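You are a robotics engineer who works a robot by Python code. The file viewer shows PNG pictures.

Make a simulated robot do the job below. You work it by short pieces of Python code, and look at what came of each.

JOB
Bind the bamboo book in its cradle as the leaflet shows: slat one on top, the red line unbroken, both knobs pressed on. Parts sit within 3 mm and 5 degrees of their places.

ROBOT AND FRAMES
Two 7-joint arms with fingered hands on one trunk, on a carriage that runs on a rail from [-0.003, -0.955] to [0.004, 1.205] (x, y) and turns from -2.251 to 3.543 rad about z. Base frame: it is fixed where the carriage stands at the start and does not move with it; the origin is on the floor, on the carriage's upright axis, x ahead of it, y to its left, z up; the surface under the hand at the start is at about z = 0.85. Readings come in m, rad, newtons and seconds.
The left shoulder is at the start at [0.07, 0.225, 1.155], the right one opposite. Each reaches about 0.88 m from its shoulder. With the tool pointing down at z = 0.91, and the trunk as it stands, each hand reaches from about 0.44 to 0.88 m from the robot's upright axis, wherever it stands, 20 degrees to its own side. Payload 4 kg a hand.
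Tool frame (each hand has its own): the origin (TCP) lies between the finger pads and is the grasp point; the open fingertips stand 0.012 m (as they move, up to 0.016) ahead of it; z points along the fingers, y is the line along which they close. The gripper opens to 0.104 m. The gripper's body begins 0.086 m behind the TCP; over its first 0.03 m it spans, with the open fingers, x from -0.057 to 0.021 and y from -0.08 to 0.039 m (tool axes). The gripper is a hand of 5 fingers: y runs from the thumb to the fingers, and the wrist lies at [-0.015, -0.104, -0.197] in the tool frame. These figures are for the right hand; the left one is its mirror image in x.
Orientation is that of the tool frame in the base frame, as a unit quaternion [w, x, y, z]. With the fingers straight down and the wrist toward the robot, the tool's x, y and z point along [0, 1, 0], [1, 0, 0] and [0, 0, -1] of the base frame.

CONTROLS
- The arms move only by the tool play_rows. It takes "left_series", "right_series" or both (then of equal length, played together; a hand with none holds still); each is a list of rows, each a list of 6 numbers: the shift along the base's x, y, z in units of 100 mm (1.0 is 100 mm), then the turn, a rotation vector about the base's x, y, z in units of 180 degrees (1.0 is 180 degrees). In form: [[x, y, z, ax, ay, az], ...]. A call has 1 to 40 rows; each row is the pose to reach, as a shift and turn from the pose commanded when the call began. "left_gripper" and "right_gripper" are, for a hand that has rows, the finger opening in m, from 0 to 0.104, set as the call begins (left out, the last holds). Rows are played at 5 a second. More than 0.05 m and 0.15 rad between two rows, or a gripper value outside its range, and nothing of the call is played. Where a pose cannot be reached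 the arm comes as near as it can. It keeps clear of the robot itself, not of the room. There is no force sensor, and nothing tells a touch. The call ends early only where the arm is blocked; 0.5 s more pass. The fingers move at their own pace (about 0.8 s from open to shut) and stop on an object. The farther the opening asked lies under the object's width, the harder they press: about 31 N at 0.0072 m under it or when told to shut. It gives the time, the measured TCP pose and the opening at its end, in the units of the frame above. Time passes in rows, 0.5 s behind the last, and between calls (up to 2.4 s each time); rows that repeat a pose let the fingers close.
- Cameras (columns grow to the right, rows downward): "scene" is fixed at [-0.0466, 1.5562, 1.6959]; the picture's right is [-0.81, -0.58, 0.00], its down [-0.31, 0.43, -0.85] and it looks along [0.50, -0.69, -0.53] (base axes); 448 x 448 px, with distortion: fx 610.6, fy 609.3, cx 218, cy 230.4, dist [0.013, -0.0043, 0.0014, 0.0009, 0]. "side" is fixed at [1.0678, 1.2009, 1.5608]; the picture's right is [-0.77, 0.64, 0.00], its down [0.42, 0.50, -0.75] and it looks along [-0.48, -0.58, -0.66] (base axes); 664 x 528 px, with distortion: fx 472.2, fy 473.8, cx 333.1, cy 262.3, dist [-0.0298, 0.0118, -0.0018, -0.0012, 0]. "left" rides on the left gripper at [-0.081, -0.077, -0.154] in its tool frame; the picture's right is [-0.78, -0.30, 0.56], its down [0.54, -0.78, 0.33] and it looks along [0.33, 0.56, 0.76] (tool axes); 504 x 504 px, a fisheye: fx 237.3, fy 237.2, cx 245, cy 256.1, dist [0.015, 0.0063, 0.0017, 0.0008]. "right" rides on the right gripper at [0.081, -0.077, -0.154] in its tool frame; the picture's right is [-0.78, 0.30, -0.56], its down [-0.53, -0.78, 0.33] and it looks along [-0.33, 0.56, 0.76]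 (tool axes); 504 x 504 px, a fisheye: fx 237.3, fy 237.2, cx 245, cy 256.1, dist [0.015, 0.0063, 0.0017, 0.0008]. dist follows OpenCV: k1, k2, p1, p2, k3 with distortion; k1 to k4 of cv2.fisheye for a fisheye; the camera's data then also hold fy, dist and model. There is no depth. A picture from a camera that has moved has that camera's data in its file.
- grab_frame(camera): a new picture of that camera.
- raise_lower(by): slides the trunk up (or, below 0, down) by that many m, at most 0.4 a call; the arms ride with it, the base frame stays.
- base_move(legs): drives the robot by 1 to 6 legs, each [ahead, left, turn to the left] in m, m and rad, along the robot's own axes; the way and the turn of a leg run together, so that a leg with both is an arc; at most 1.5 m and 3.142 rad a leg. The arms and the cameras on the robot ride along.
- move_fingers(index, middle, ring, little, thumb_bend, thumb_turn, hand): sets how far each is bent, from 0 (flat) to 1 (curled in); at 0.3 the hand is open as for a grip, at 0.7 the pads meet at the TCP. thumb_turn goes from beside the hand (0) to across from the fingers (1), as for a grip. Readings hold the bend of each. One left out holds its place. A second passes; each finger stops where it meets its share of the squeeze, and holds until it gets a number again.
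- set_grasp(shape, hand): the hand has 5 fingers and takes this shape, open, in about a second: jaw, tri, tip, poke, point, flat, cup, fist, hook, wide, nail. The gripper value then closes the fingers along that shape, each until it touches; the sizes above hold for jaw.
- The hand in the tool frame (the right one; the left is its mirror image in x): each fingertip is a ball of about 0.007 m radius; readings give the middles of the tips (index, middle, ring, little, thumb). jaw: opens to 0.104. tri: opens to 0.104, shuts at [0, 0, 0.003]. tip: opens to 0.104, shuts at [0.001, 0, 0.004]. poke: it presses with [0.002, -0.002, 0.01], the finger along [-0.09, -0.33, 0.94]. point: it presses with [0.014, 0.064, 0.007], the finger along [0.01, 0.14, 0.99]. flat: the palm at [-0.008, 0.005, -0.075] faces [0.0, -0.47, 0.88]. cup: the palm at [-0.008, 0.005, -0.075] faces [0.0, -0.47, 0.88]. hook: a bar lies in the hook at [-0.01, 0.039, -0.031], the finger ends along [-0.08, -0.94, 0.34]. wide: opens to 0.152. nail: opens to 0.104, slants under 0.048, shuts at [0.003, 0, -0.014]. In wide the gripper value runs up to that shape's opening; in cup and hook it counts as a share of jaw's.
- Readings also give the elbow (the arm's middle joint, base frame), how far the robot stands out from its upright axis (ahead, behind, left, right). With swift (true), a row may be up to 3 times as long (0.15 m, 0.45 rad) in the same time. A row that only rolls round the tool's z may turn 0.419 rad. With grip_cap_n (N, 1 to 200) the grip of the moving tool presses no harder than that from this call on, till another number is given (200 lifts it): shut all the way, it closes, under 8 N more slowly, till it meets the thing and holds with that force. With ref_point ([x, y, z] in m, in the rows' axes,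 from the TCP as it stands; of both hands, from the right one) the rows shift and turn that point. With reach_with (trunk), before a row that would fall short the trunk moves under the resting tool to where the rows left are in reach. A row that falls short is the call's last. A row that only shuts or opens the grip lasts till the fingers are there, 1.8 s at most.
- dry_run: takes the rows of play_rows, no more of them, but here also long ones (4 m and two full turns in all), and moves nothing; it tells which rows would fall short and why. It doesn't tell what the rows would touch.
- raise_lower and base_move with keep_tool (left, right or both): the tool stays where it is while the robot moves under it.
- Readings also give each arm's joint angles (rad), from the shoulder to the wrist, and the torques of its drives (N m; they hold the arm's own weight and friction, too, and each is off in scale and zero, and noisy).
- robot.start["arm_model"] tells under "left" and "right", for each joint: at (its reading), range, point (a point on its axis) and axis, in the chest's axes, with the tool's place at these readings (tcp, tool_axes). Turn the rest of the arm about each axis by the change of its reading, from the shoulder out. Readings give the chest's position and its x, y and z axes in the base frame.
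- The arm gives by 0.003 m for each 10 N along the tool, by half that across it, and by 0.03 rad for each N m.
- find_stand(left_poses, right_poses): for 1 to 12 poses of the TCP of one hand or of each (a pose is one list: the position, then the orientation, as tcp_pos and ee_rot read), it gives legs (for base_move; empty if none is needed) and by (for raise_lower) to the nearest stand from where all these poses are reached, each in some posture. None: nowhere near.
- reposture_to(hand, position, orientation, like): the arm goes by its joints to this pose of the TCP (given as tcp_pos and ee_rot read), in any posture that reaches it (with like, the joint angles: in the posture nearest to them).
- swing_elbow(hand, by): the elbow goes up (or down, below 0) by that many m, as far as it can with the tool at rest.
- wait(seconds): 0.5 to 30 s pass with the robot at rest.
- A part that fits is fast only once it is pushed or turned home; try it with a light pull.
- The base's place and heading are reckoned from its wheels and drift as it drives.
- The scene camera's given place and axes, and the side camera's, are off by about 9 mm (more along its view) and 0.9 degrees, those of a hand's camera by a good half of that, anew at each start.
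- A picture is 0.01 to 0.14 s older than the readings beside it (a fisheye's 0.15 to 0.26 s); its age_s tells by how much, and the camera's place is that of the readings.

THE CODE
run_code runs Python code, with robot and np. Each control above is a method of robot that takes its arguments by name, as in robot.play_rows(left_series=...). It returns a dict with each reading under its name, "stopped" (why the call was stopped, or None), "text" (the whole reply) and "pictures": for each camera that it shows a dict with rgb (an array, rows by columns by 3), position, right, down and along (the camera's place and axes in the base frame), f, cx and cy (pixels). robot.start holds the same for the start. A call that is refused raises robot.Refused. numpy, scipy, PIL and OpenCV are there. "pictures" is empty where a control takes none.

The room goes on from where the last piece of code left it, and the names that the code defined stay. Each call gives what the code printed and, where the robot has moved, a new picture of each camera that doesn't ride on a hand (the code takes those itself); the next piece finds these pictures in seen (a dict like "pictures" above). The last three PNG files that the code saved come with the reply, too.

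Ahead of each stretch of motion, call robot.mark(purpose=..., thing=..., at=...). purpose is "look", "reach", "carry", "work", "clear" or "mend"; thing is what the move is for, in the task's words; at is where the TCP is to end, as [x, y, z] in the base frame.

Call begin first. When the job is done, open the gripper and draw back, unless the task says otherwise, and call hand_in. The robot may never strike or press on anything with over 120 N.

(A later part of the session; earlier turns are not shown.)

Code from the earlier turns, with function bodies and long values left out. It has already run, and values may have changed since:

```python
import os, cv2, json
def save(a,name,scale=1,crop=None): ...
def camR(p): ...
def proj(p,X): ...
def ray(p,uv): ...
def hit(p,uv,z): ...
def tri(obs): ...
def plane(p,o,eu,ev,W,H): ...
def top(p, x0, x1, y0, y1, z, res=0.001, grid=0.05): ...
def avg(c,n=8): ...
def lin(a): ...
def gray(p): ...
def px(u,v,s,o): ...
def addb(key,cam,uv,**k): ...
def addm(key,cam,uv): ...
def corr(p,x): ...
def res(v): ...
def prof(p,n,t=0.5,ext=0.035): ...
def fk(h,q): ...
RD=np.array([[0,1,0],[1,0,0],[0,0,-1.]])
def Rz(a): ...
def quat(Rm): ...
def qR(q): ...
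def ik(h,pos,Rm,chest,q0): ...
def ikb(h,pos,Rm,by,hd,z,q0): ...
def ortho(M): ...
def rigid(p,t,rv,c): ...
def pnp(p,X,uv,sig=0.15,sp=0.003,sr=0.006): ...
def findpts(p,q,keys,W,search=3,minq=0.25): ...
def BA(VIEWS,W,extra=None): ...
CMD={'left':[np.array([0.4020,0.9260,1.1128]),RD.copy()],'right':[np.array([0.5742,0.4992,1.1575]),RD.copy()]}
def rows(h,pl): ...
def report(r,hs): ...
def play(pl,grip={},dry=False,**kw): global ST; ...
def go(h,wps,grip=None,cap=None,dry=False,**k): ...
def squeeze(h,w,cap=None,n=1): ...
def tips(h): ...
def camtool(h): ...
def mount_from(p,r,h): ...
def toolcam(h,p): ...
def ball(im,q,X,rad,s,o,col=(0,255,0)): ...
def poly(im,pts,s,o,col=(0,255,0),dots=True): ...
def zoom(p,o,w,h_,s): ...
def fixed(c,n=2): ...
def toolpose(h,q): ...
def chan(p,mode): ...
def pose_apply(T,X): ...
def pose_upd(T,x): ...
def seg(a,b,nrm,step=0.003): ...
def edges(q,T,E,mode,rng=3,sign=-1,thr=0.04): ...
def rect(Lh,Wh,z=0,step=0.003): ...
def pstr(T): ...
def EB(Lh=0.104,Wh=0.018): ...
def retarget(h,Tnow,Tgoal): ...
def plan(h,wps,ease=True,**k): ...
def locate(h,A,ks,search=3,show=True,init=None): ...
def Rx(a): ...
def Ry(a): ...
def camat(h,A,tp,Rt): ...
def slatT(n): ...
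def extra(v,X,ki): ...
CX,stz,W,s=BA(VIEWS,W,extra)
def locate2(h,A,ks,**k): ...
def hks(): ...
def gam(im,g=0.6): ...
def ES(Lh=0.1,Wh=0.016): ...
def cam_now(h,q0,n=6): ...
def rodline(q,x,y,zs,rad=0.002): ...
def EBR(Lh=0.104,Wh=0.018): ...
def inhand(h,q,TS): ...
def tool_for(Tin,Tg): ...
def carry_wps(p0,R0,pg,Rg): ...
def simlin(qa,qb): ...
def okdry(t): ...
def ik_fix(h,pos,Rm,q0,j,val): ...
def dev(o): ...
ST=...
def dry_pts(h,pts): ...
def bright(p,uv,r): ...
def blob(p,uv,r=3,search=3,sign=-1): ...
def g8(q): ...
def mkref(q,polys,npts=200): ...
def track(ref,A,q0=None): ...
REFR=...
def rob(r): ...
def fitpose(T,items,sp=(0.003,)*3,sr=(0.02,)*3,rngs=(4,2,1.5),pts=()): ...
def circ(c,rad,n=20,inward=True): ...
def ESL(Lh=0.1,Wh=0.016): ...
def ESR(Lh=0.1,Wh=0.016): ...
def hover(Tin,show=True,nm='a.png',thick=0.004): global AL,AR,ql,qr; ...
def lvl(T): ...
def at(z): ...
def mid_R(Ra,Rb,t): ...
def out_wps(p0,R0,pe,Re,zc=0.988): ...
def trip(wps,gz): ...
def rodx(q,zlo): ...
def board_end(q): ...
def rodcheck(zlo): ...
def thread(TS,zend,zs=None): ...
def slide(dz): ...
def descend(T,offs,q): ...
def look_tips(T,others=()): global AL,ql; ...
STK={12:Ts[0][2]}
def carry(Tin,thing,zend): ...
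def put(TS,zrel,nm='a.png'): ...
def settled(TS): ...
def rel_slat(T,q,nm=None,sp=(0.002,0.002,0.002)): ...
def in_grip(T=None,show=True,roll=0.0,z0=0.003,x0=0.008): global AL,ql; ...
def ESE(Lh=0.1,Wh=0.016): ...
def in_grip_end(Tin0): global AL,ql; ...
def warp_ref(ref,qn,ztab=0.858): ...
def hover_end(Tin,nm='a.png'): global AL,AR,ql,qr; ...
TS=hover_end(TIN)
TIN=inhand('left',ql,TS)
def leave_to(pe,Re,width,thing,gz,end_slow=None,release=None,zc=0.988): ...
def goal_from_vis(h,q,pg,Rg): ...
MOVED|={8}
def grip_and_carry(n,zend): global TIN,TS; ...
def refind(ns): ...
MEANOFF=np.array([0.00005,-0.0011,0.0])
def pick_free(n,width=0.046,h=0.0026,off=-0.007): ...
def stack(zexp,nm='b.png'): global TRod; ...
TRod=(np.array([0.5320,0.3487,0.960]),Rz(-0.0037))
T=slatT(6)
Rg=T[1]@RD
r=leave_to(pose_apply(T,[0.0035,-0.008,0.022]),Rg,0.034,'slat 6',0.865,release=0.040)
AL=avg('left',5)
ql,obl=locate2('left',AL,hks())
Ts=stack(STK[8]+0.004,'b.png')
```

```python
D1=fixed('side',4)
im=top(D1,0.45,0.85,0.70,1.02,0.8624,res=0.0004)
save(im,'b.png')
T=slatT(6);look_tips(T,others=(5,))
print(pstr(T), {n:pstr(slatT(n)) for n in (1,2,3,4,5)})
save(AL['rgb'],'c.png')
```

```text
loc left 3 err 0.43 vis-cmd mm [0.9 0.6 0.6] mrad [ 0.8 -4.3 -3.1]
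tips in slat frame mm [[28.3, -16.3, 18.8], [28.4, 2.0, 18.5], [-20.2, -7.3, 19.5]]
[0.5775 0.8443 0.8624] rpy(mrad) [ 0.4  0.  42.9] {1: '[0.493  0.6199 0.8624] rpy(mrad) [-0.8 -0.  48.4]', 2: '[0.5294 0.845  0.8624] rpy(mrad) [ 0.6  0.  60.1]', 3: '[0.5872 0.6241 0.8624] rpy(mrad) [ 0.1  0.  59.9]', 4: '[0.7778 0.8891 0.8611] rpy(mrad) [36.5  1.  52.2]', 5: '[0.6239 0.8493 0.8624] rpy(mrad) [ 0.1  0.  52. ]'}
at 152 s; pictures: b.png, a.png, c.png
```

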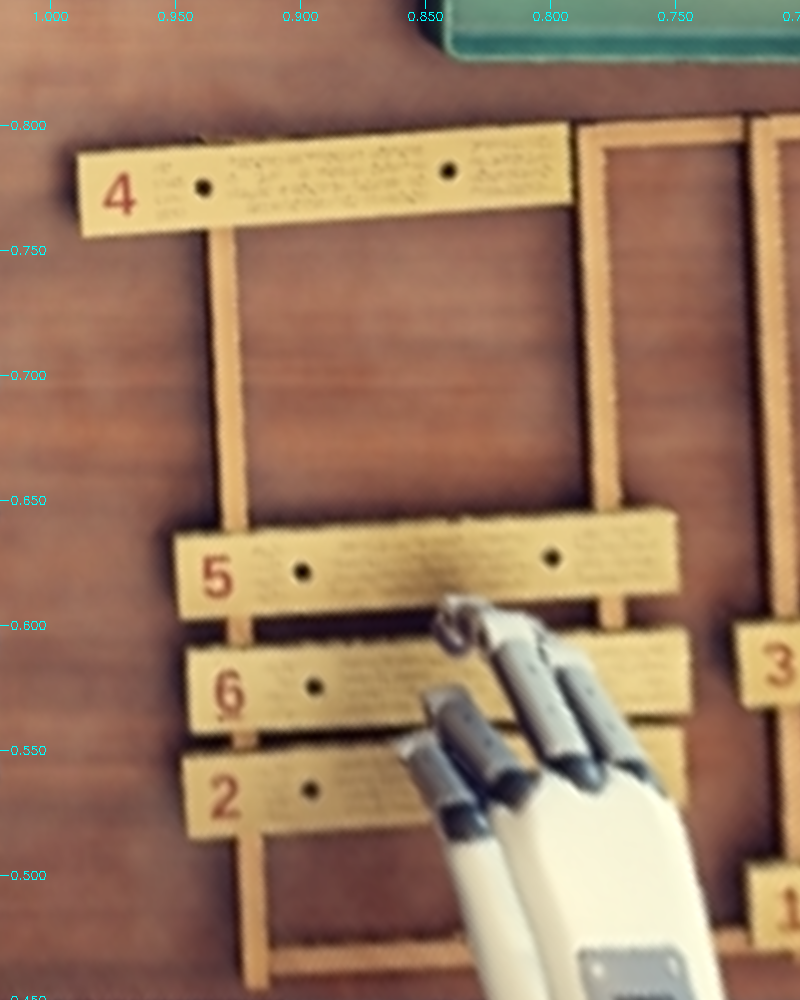

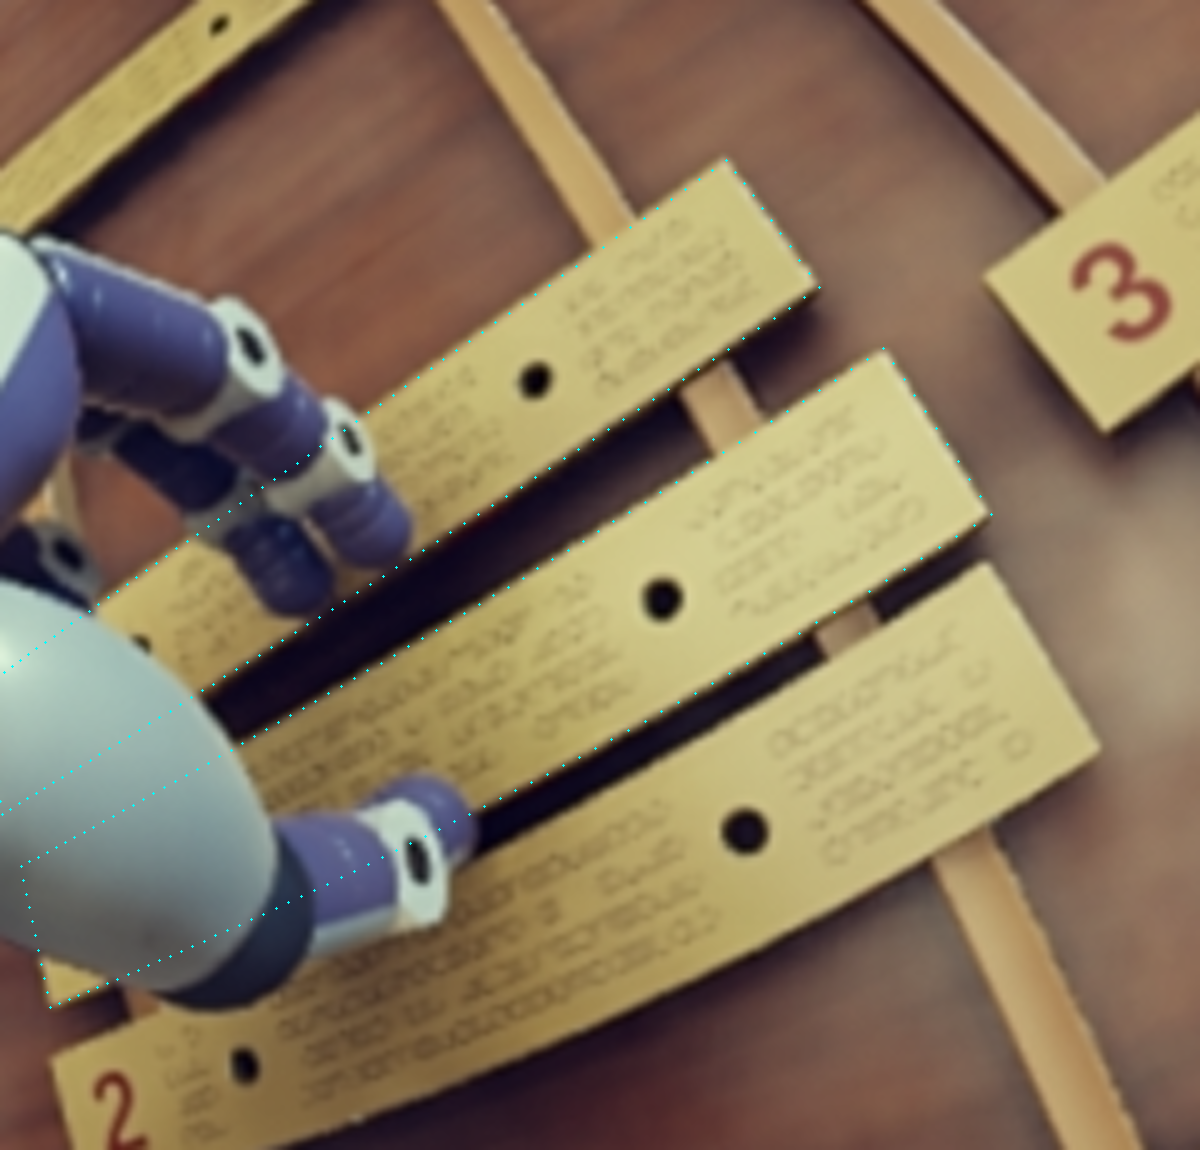

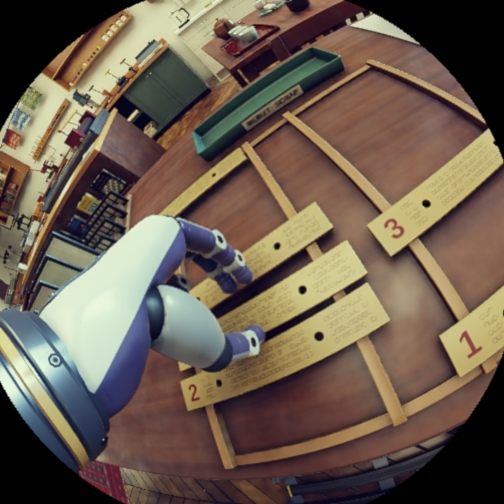

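```python
def setW(n,T):
    W[(n,0)]=pose_apply(T,[0,0.05,0]);W[(n,1)]=pose_apply(T,[0,-0.05,0])
a,b=np.array([0.534,0.896,0.8624]),np.array([0.541,0.7963,0.8624])
W[(2,0)],W[(2,1)]=a,b
T6=rel_slat(slatT(6),ql);T2_=rel_slat(slatT(2),ql,'a.png');T5=rel_slat(slatT(5),ql)
for nm,TT,e in (('2',T2_,0.016),('5',T5,-0.016)):
    print(nm,[((pose_apply(TT,[e,y,0])-T6[0])@T6[1]*1000).round(1).tolist() for y in (-0.1,-0.016,0,0.1)])
print(MEANOFF, CMD['left'])
```

```text
seen [0.5773 0.8443 0.8628] rpy(mrad) [ 0.2 -1.8 44. ] diff mm [-0.2  0.   0.3] [(62, 0.16), (20, 0.11)]
seen [0.5375 0.8462 0.8627] rpy(mrad) [ 0.  -0.8 67.2] diff mm [-0.   0.   0.3] [(62, 0.11), (20, 0.22)]
seen [0.6237 0.8493 0.863 ] rpy(mrad) [-0.2 -1.7 55.8] diff mm [-0.2 -0.1  0.6] [(58, 0.08), (20, 0.19)]
2 [[-21.3, -96.0, 0.1], [-23.3, -12.1, 0.0], [-23.7, 3.9, 0.0], [-26.0, 103.9, 0.0]]
5 [[31.8, -97.3, 0.2], [30.8, -13.3, 0.2], [30.6, 2.7, 0.2], [29.4, 102.7, 0.1]]
[ 5.0e-05 -1.1e-03  0.0e+00] [array([0.58130674, 0.83643702, 0.88440212]), array([[-4.28580173e-02,  9.99081173e-01, -1.81015061e-05],
       [ 9.99081084e-01,  4.28580211e-02,  4.21971744e-04],
       [ 4.22359819e-04,  2.71050543e-20, -9.99999911e-01]])]
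at 152 s; pictures: a.png
```

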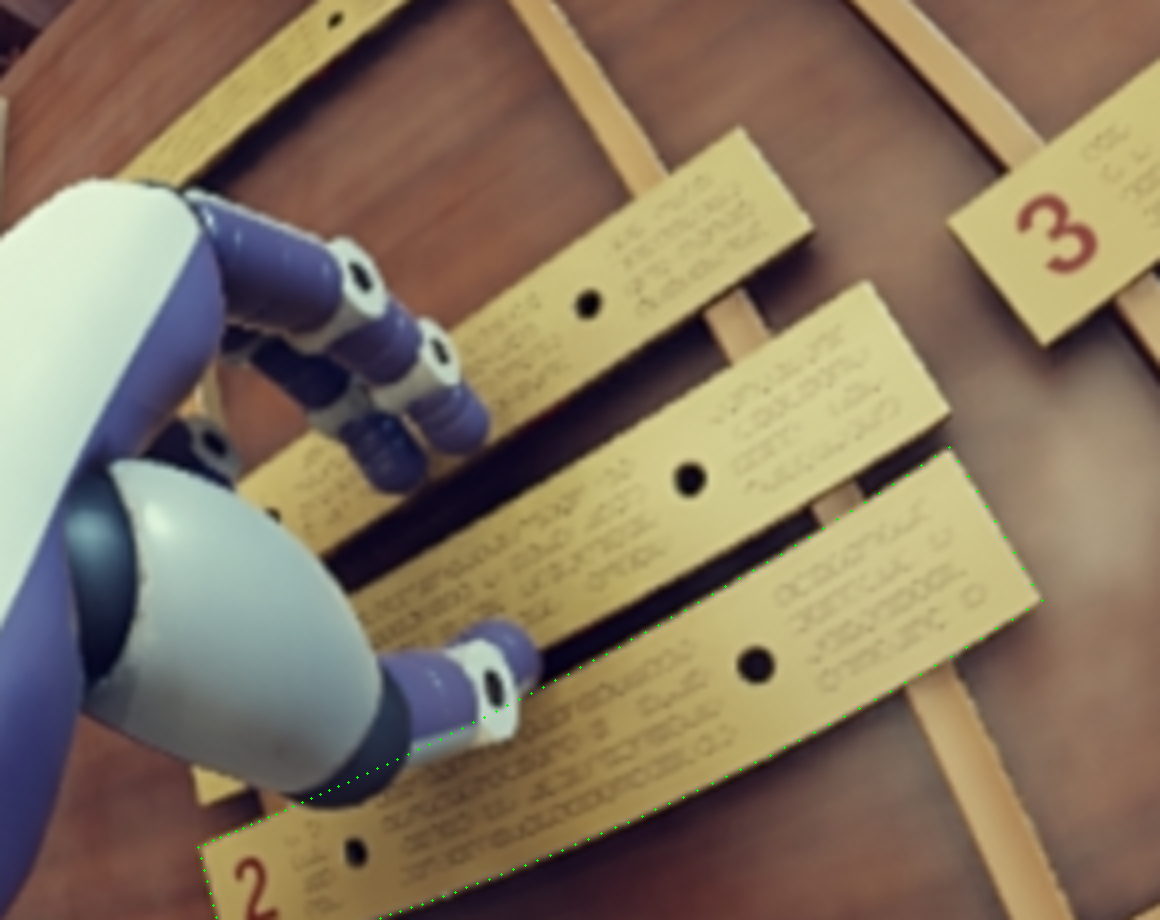

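```python
T=(T6[0],slatT(6)[1]);Rg=T[1]@RD
robot.mark(purpose="reach",thing="slat 6",at=[0.579,0.836,0.865])
w=[goal_from_vis('left',ql,pose_apply(T,[x,-0.008,z]),Rg) for x,z in [(0.0035,0.019),(0.0022,0.0145),(0.0017,0.0112),(0.0016,0.0095),(0.0016,0.0088)]]
r=play({'left':w},{'left':0.029});print(tips('left')[[0,1,4]].tolist())
look_tips(T,others=(5,2))
```

```text
left t 153.3 cmd [0.5783 0.8358 0.8712] read-cmd mm [0.7 0.6 0. ] mrad [-3. -2.  1.] w 0.0271 stopped None
[[-0.0093, 0.0216, 0.0041], [0.0086, 0.0208, 0.0035], [0.0001, -0.0241, 0.0033]]
loc left 4 err 0.41 vis-cmd mm [ 0.3 -0.7  0.2] mrad [-1.6 -3.7  3.2]
tips in slat frame mm [[22.6, -18.4, 4.5], [21.7, -0.5, 5.1], [-23.1, -9.3, 5.3]]
at 153 s; pictures: scene, side, a.png
```

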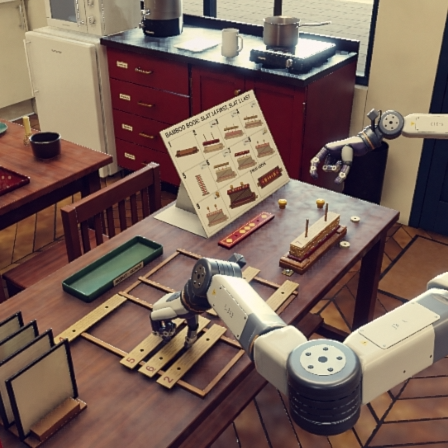

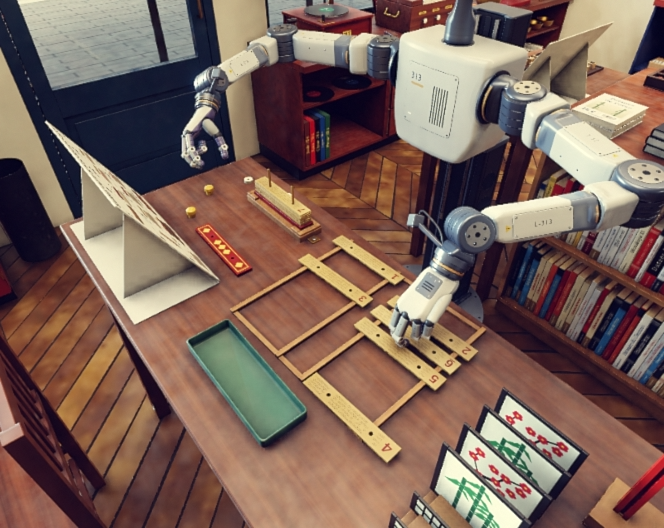

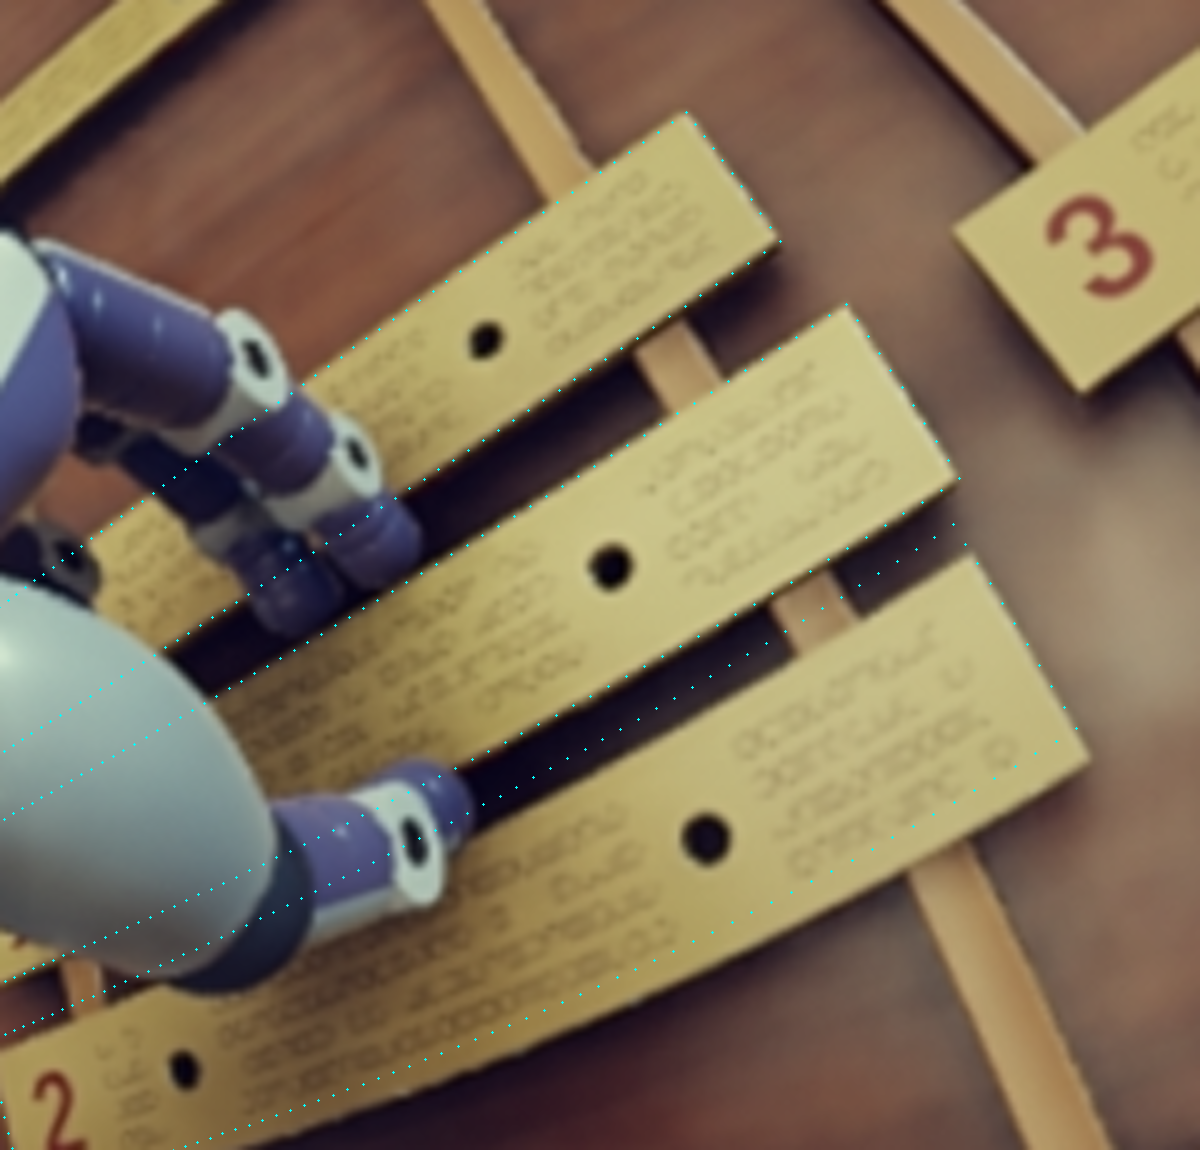

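```python
w=[goal_from_vis('left',ql,pose_apply(T,[x,-0.008,z]),Rg) for x,z in [(0.001,0.0085),(0.001,0.0082)]]
w2=[goal_from_vis('left',ql,pose_apply(T,[x,-0.008,z]),Rg) for x,z in [(0.001,0.0078),(0.0008,0.0060),(0.0006,0.0038),(0.0006,0.0024)]]
r=play({'left':w},{'left':0.041});print(tips('left')[[0,1,4]].tolist())
r=play({'left':w2},{'left':0.035});print(tips('left')[[0,1,4]].tolist())
MOVED|={2,5}
look_tips(T,others=(5,2))
```

```text
left t 154.2 cmd [0.5783 0.837  0.8706] read-cmd mm [-0.2  0.8  0.2] mrad [-1.  3. -0.] w 0.0396 stopped None
[[-0.0093, 0.0266, 0.0043], [0.0088, 0.0269, 0.0036], [0.0002, -0.0282, 0.0029]]
left t 155.7 cmd [0.5779 0.837  0.8648] read-cmd mm [ 0.1 -0.4  1.6] mrad [ 1. -4. -3.] w 0.0333 stopped None
[[-0.0095, 0.0234, 0.0038], [0.0095, 0.0244, 0.0042], [-0.0002, -0.0266, 0.0023]]
loc left 3 err 0.09 vis-cmd mm [-1.8 -0.8  1.3] mrad [ 1.1 -3.  -1.1]
tips in slat frame mm [[21.8, -17.7, -0.5], [22.9, 1.3, -0.9], [-28.1, -8.2, 1.0]]
at 156 s; pictures: scene, side, a.png
```

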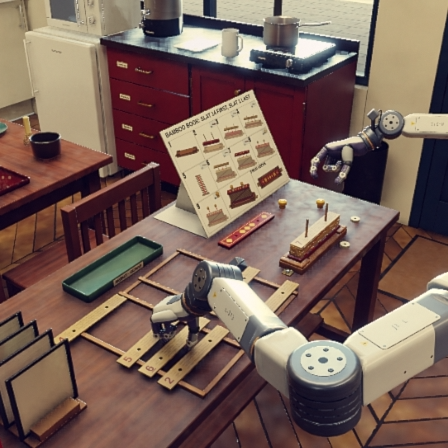

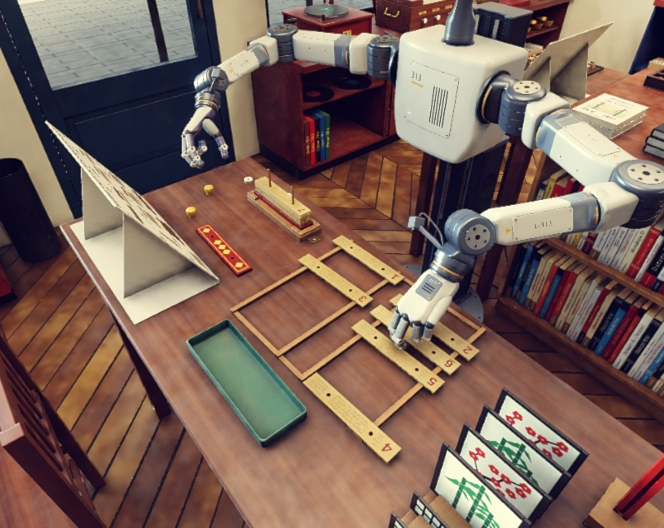

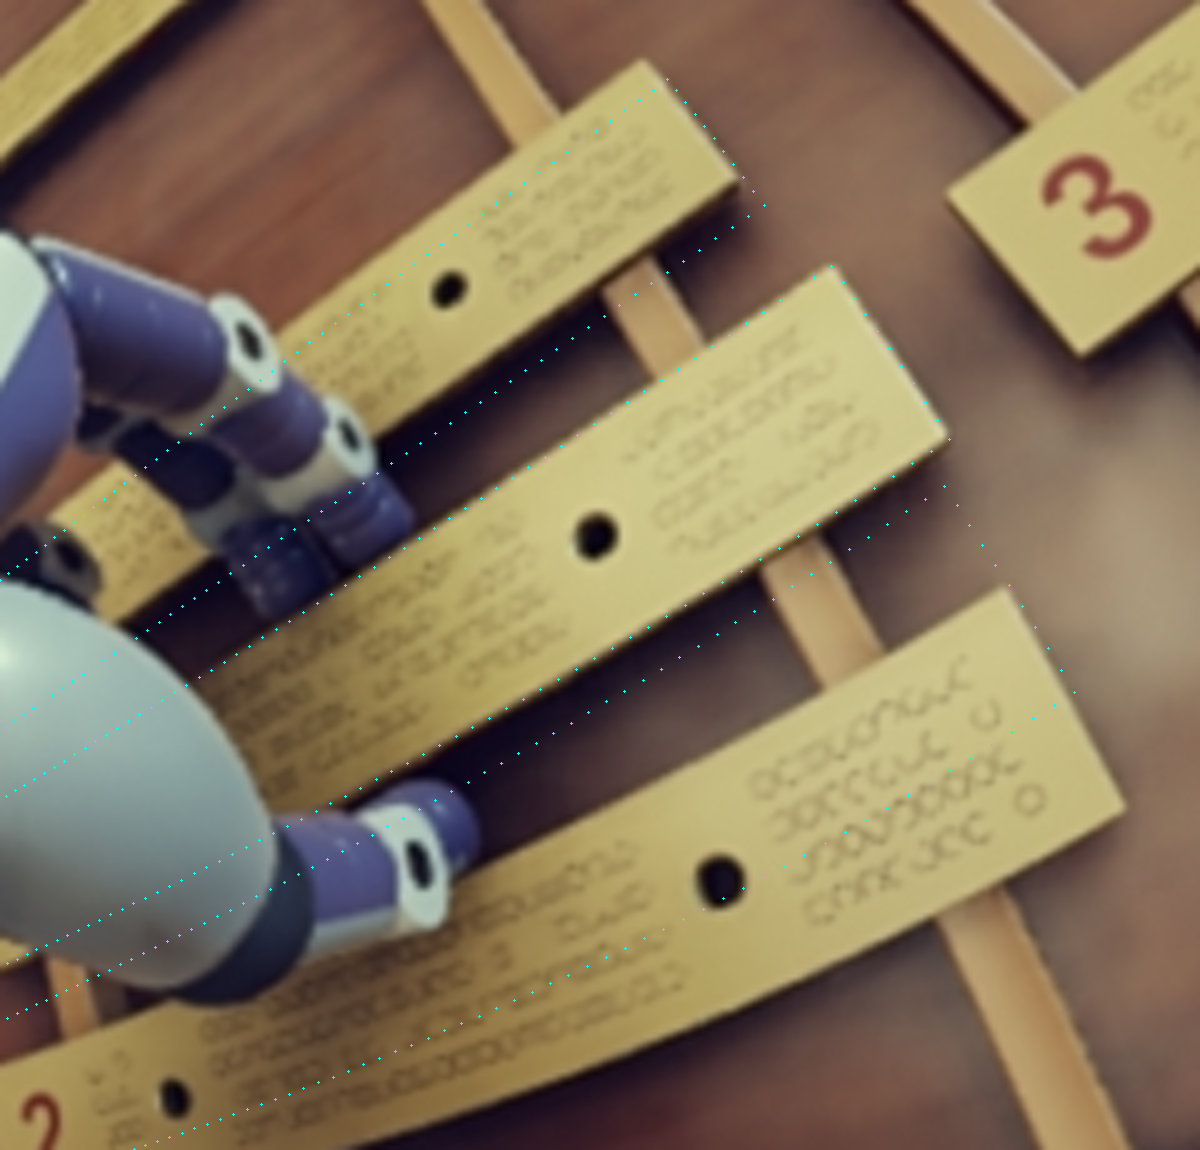

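```python
MOVED.add(6)
grip_and_carry(6,0.922)
```

```text
left t 157.1 cmd [0.5779 0.837  0.8648] read-cmd mm [-1.2 -0.4  0.5] mrad [ 1. -4. -3.] w 0.0259 stopped None
[[-0.0083, 0.0206, 0.0046], [0.0091, 0.021, 0.0043], [-0.0002, -0.0226, 0.0038]]
in hand [ 8.  -0.1  2.1] [-6.1 -2.7 -3.2] [(62, 0.07), (20, 0.12)]
left t 160.9 cmd [0.5319 0.3418 0.9726] read-cmd mm [-0.5  0.9  0.3] mrad [ 0. -0.  4.] w 0.0259 stopped None
[[-0.0083, 0.0206, 0.0046], [0.0091, 0.021, 0.0043], [-0.0002, -0.0226, 0.0038]] [1.637, 0.065, -1.492, 1.642, 0.995, -1.642, 1.529]
track (191, 200, 0.043) (172, 200, 0.062) vis-cmd [ 0.2 -0.8  3.7] [2.2 1.9 6.6]
slat [0.5329 0.3493 0.9737] rpy(mrad) [-3.7  3.2 -1.8] [(62, 0.08), (20, 0.14), (14, 0.1)] hole res [[0.06, 0.82], [-0.04, 0.05]]
hole-rod mm R,L [[1.1, 0.6, 11.9], [0.9, 0.6, 11.5]]
[(-0.5, 12), (0.35, 24)] [8.3 0.8 2.6]
at 161 s; pictures: scene, side, b.png, a.png
```

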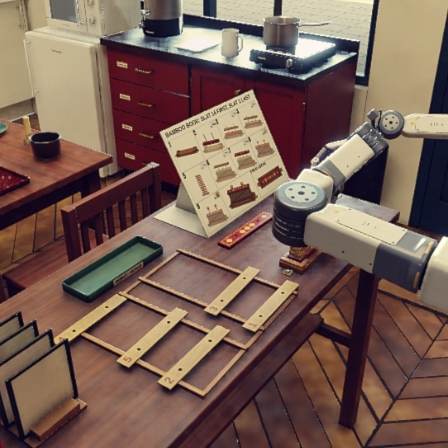

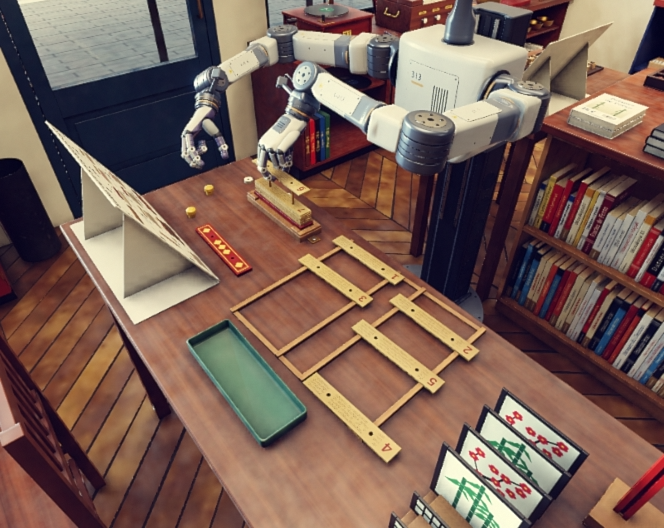

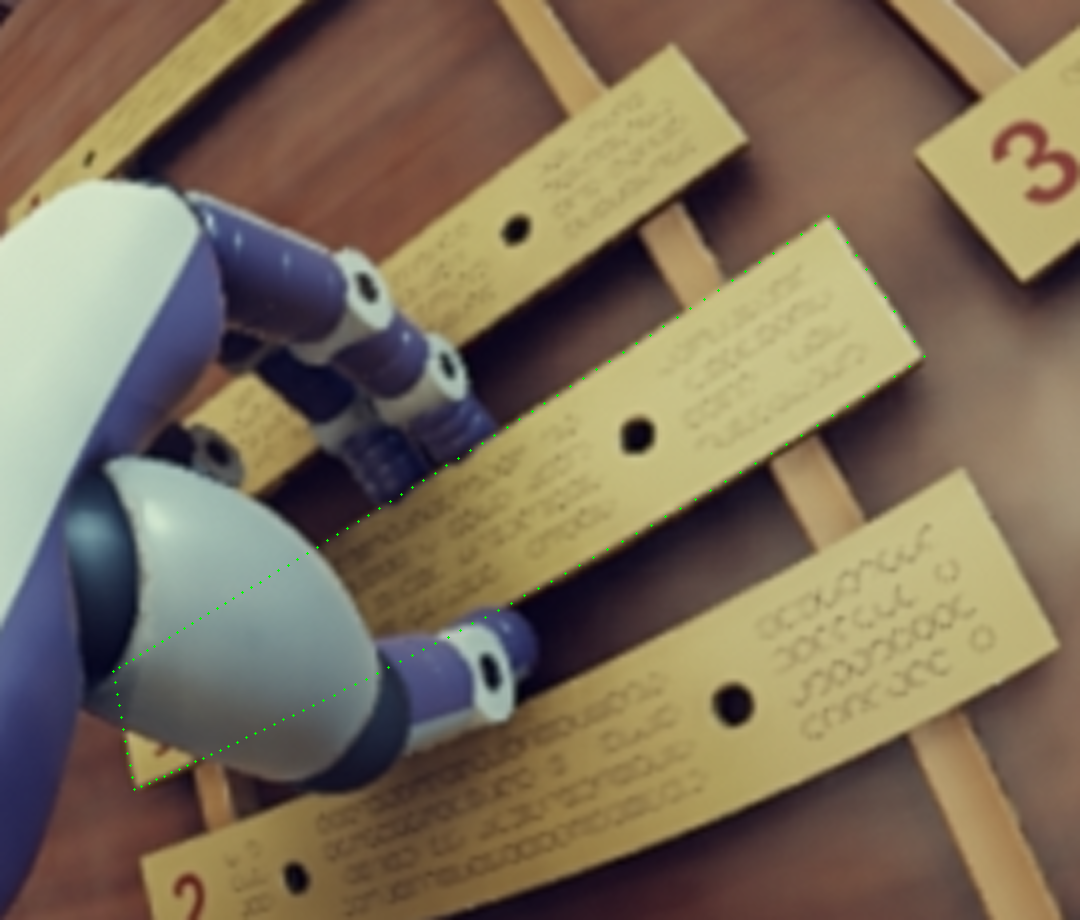

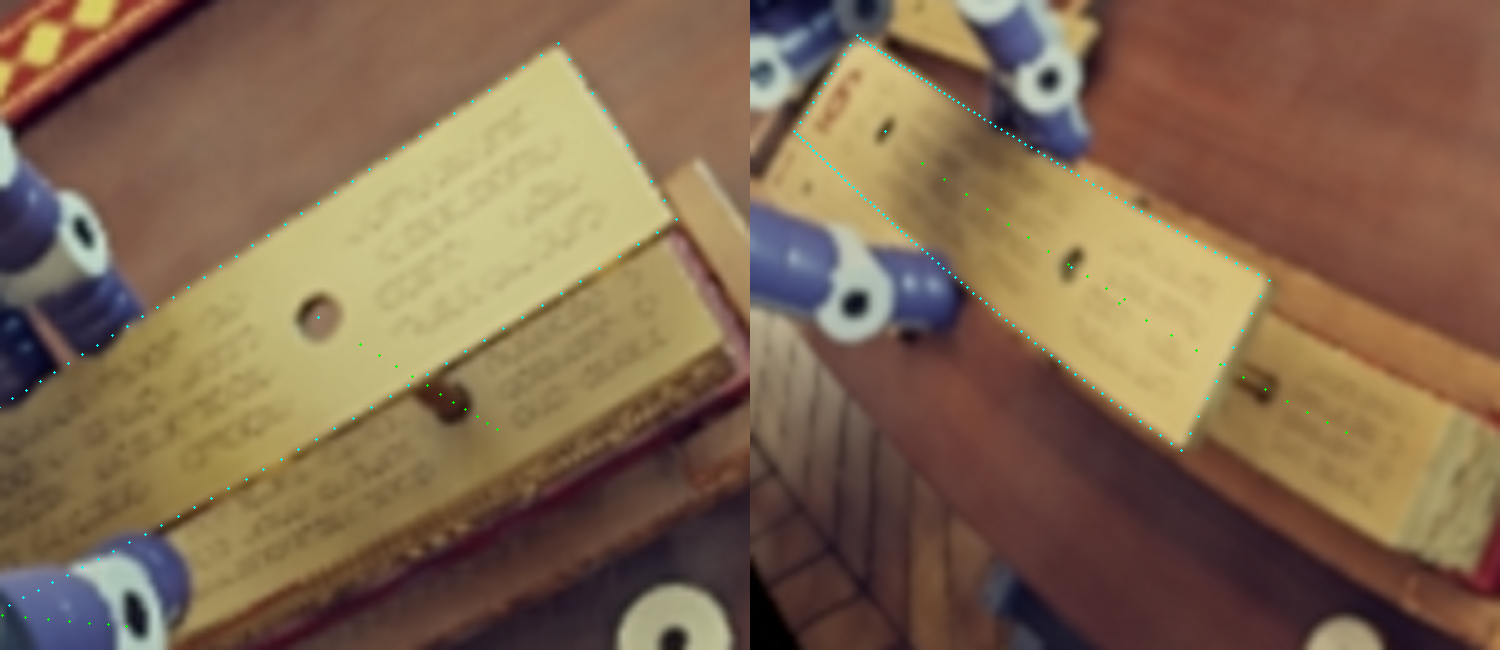

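```python
r=put(TS,STK[7]+0.004+0.004)
D1=fixed('side',4)
def holes_near(D,n,search=7):
    out=[]
    for k in (0,1):
        c,ql_=blob(D,proj(D,W[(n,k)]),r=3.2,search=search);out.append((hit(D,c,W[(n,k)][2])[0],ql_))
    print(n,[o[0].round(4).tolist() for o in out],'dist %.4f'%np.linalg.norm(out[0][0]-out[1][0]),[round(o[1],2) for o in out]);return out
save(top(D1,0.45,0.85,0.48,1.02,0.8624,res=0.0005),'b.png')
for n in (5,2,3,1): holes_near(D1,n,4)
```

```text
left t 162.5 cmd [0.531  0.3414 0.9545] read-cmd mm [-0.5 -0.5  0.8] mrad [-6. -1.  6.] w 0.0256 stopped None
track (186, 200, 0.051) (174, 200, 0.057) vis-cmd [-0.1 -1.1  2.2] [-3.6  1.3  6.3]
slat [0.5313 0.3486 0.9565] rpy(mrad) [-21.7   9.8 -17.1] [(57, 0.22), (14, 0.17), (14, 0.16)] hole res [[0.44, -0.22], [-0.05, 0.04]]
hole-rod mm R,L [[-1.3, -0.1, -4.4], [0.0, -0.1, -6.6]]
change in hand [ 0.1 -0.4 -2.3] [  7. -17.  16.]
left t 163.4 cmd [0.531  0.3414 0.9225] read-cmd mm [ 1.3 -0.7 -1.5] mrad [-6. -1.  3.] w 0.0265 stopped None
[[-0.0083, 0.0206, 0.0046], [0.0079, 0.0212, 0.0044], [0.0005, -0.0221, 0.0027]] [16.64, 0.36, 7.03, 0.65, -0.72, 0.1, 0.05]
5 [[0.6283, 0.9008, 0.8624], [0.6345, 0.8009, 0.8624]] dist 0.1001 [np.float64(0.85), np.float64(0.81)]
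2 [[0.5479, 0.8974, 0.8624], [0.5513, 0.7921, 0.8624]] dist 0.1054 [np.float64(0.55), np.float64(0.63)]
3 [[0.5872, 0.6742, 0.8624], [0.5694, 0.567, 0.8624]] dist 0.1087 [np.float64(0.79), np.float64(0.78)]
1 [[0.488, 0.6695, 0.8624], [0.5172, 0.5689, 0.8625]] dist 0.1048 [np.float64(0.71), np.float64(0.84)]
at 163 s; pictures: scene, side, a.png, b.png
```

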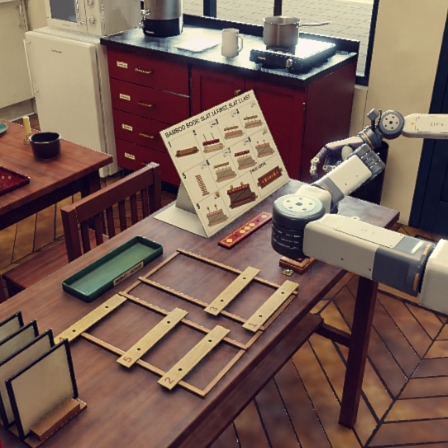

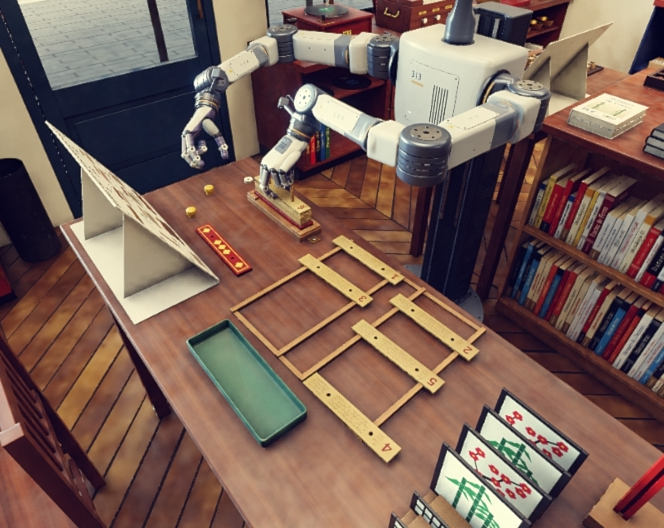

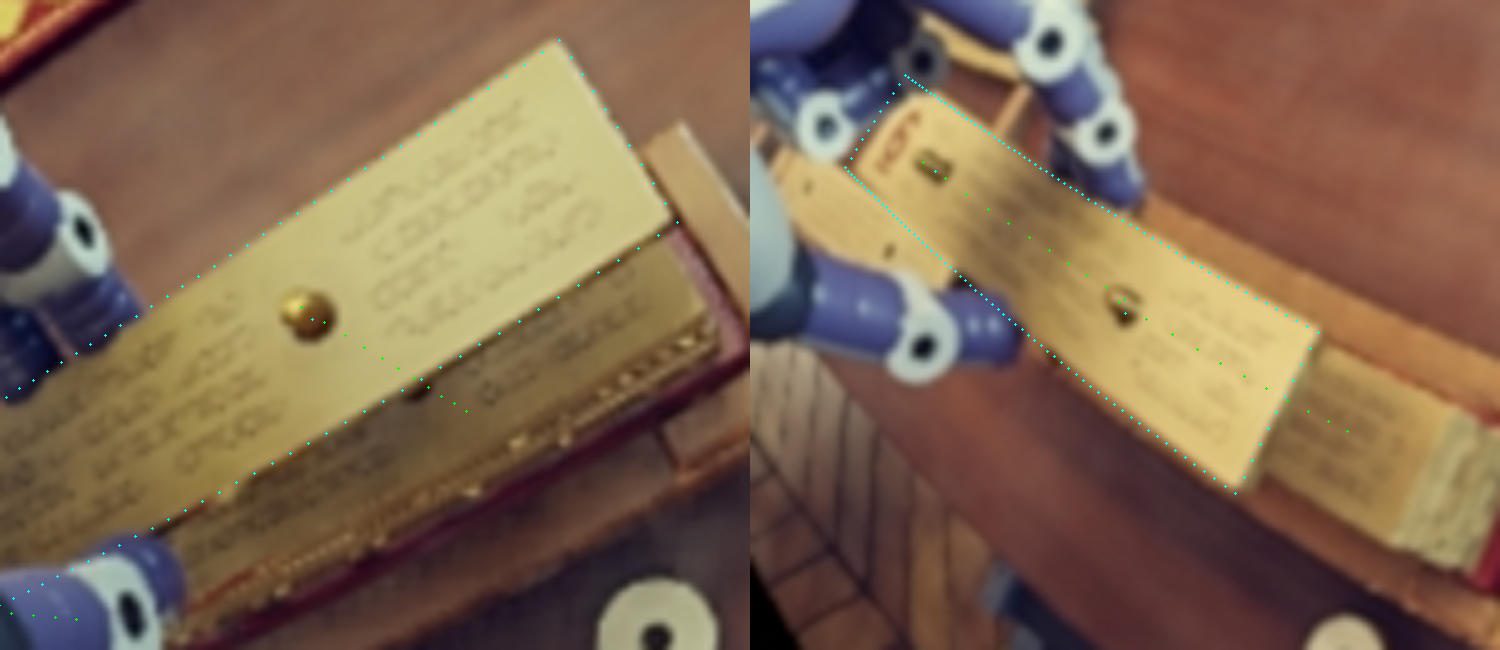

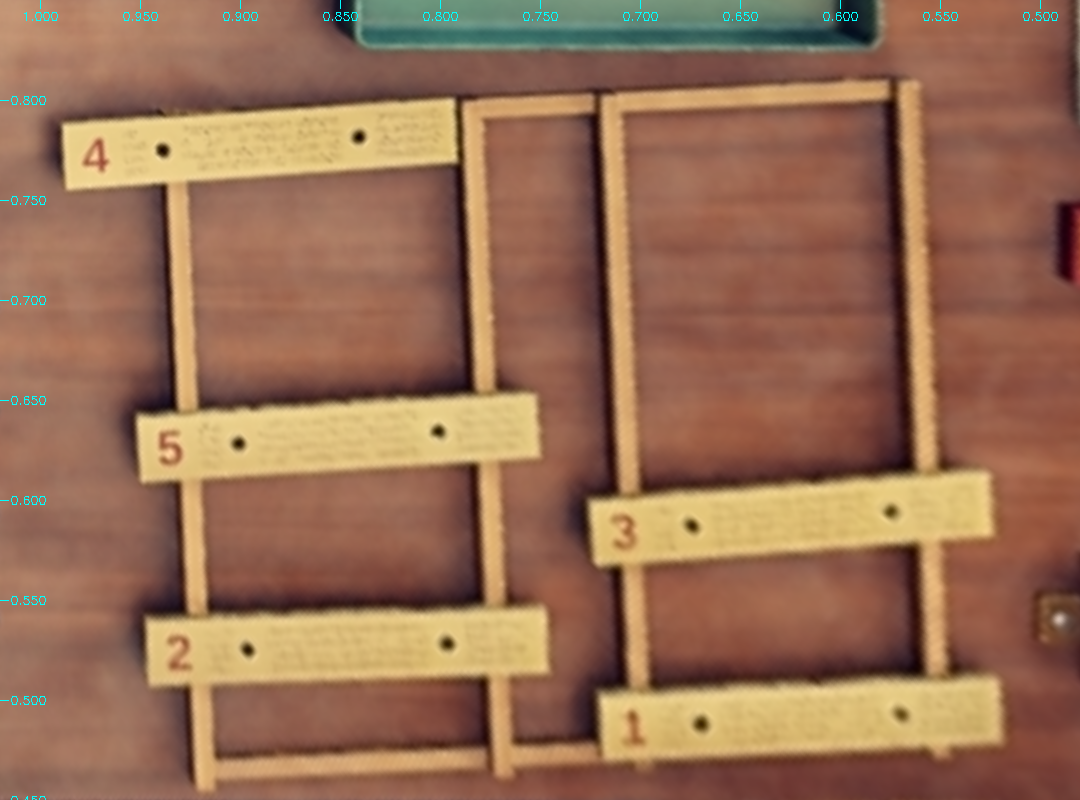

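```python
G={2:((0.525,0.896),(0.5285,0.7965)),3:((0.5875,0.674),(0.5945,0.5745)),1:((0.4885,0.6695),(0.493,0.5695)),5:((0.6283,0.9008),(0.6345,0.8009))}
for n,g in G.items():
    for k in (0,1): W[(n,k)]=np.array([*g[k],0.8624])
    o=holes_near(D1,n,1)
    for k in (0,1): W[(n,k)]=o[k][0]
    MOVED.discard(n)
pick_free(5)
Ts=stack(STK[7]+0.004,'d.png');STK[6]=Ts[0][2]
grip_and_carry(5,0.926)
```

```text
2 [[0.5253, 0.8963, 0.8624], [0.5283, 0.7965, 0.8624]] dist 0.0998 [np.float64(0.87), np.float64(0.81)]
3 [[0.5872, 0.6742, 0.8624], [0.5941, 0.5745, 0.8624]] dist 0.1000 [np.float64(0.79), np.float64(0.67)]
1 [[0.488, 0.6695, 0.8624], [0.493, 0.5697, 0.8624]] dist 0.1000 [np.float64(0.71), np.float64(0.58)]
5 [[0.6283, 0.9008, 0.8624], [0.6345, 0.8009, 0.8624]] dist 0.1001 [np.float64(0.85), np.float64(0.81)]
left t 165.0 cmd [0.531  0.3414 0.9225] read-cmd mm [ 1.3 -0.6 -1.3] mrad [-4. -0.  3.] w 0.0461 stopped None
left t 169.1 cmd [0.6323 0.8436 0.8647] read-cmd mm [-0.1  0.  -0.4] mrad [ 4. -1.  1.] w 0.0461 stopped None
[[-0.0087, 0.0298, 0.0035], [0.0075, 0.0302, 0.0032], [-0.0002, -0.0311, 0.0024]] [1.408, 1.133, -1.531, 1.583, 1.117, -0.922, 0.661]
rods dx [(-0.04, 22), (-0.6, 18)] board end (-0.94, 12) (178, 200, 0.055) stack top [0.5318 0.3486 0.9169] rpy(mrad) [ 10.4   0.1 -10.4] [(123, 0.1)] expected 0.9160
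TRod [0.5318 0.3487 0.96  ] rpy(mrad) [ 0.   0.  -2.9]
left t 170.4 cmd [0.6323 0.8436 0.8647] read-cmd mm [-0.2  0.  -0. ] mrad [ 4. -1.  1.] w 0.0259 stopped None
[[-0.009, 0.0181, 0.0039], [0.0091, 0.0187, 0.0035], [-0.0005, -0.0232, 0.0035]]
in hand [ 7.5 -2.   1.9] [-8.1 -2.2 19.3] [(62, 0.09), (20, 0.12)]
left t 174.5 cmd [0.5338 0.3423 0.9724] read-cmd mm [ 0.5  0.9 -0.7] mrad [-1. -1.  3.] w 0.025 stopped None
[[-0.009, 0.0181, 0.0039], [0.0091, 0.0187, 0.0035], [-0.0007, -0.0236, 0.0036]] [1.651, 0.059, -1.508, 1.632, 1.009, -1.639, 1.553]
track (181, 200, 0.065) (172, 200, 0.061) vis-cmd [-0.6 -1.3  2.2] [1.1 3.6 5.5]
slat [0.5327 0.3486 0.9738] rpy(mrad) [  5.2  26.6 -20.2] [(58, 0.21), (15, 0.21), (14, 0.13)] hole res [[-0.06, 1.4], [0.01, 0.08]]
hole-rod mm R,L [[0.0, -0.1, 11.6], [1.7, -0.1, 12.0]]
[(-0.4, 12), (0.24, 25)] [ 7.6 -0.4  0.8]
at 174 s; pictures: scene, side, d.png, b.png, a.png
```

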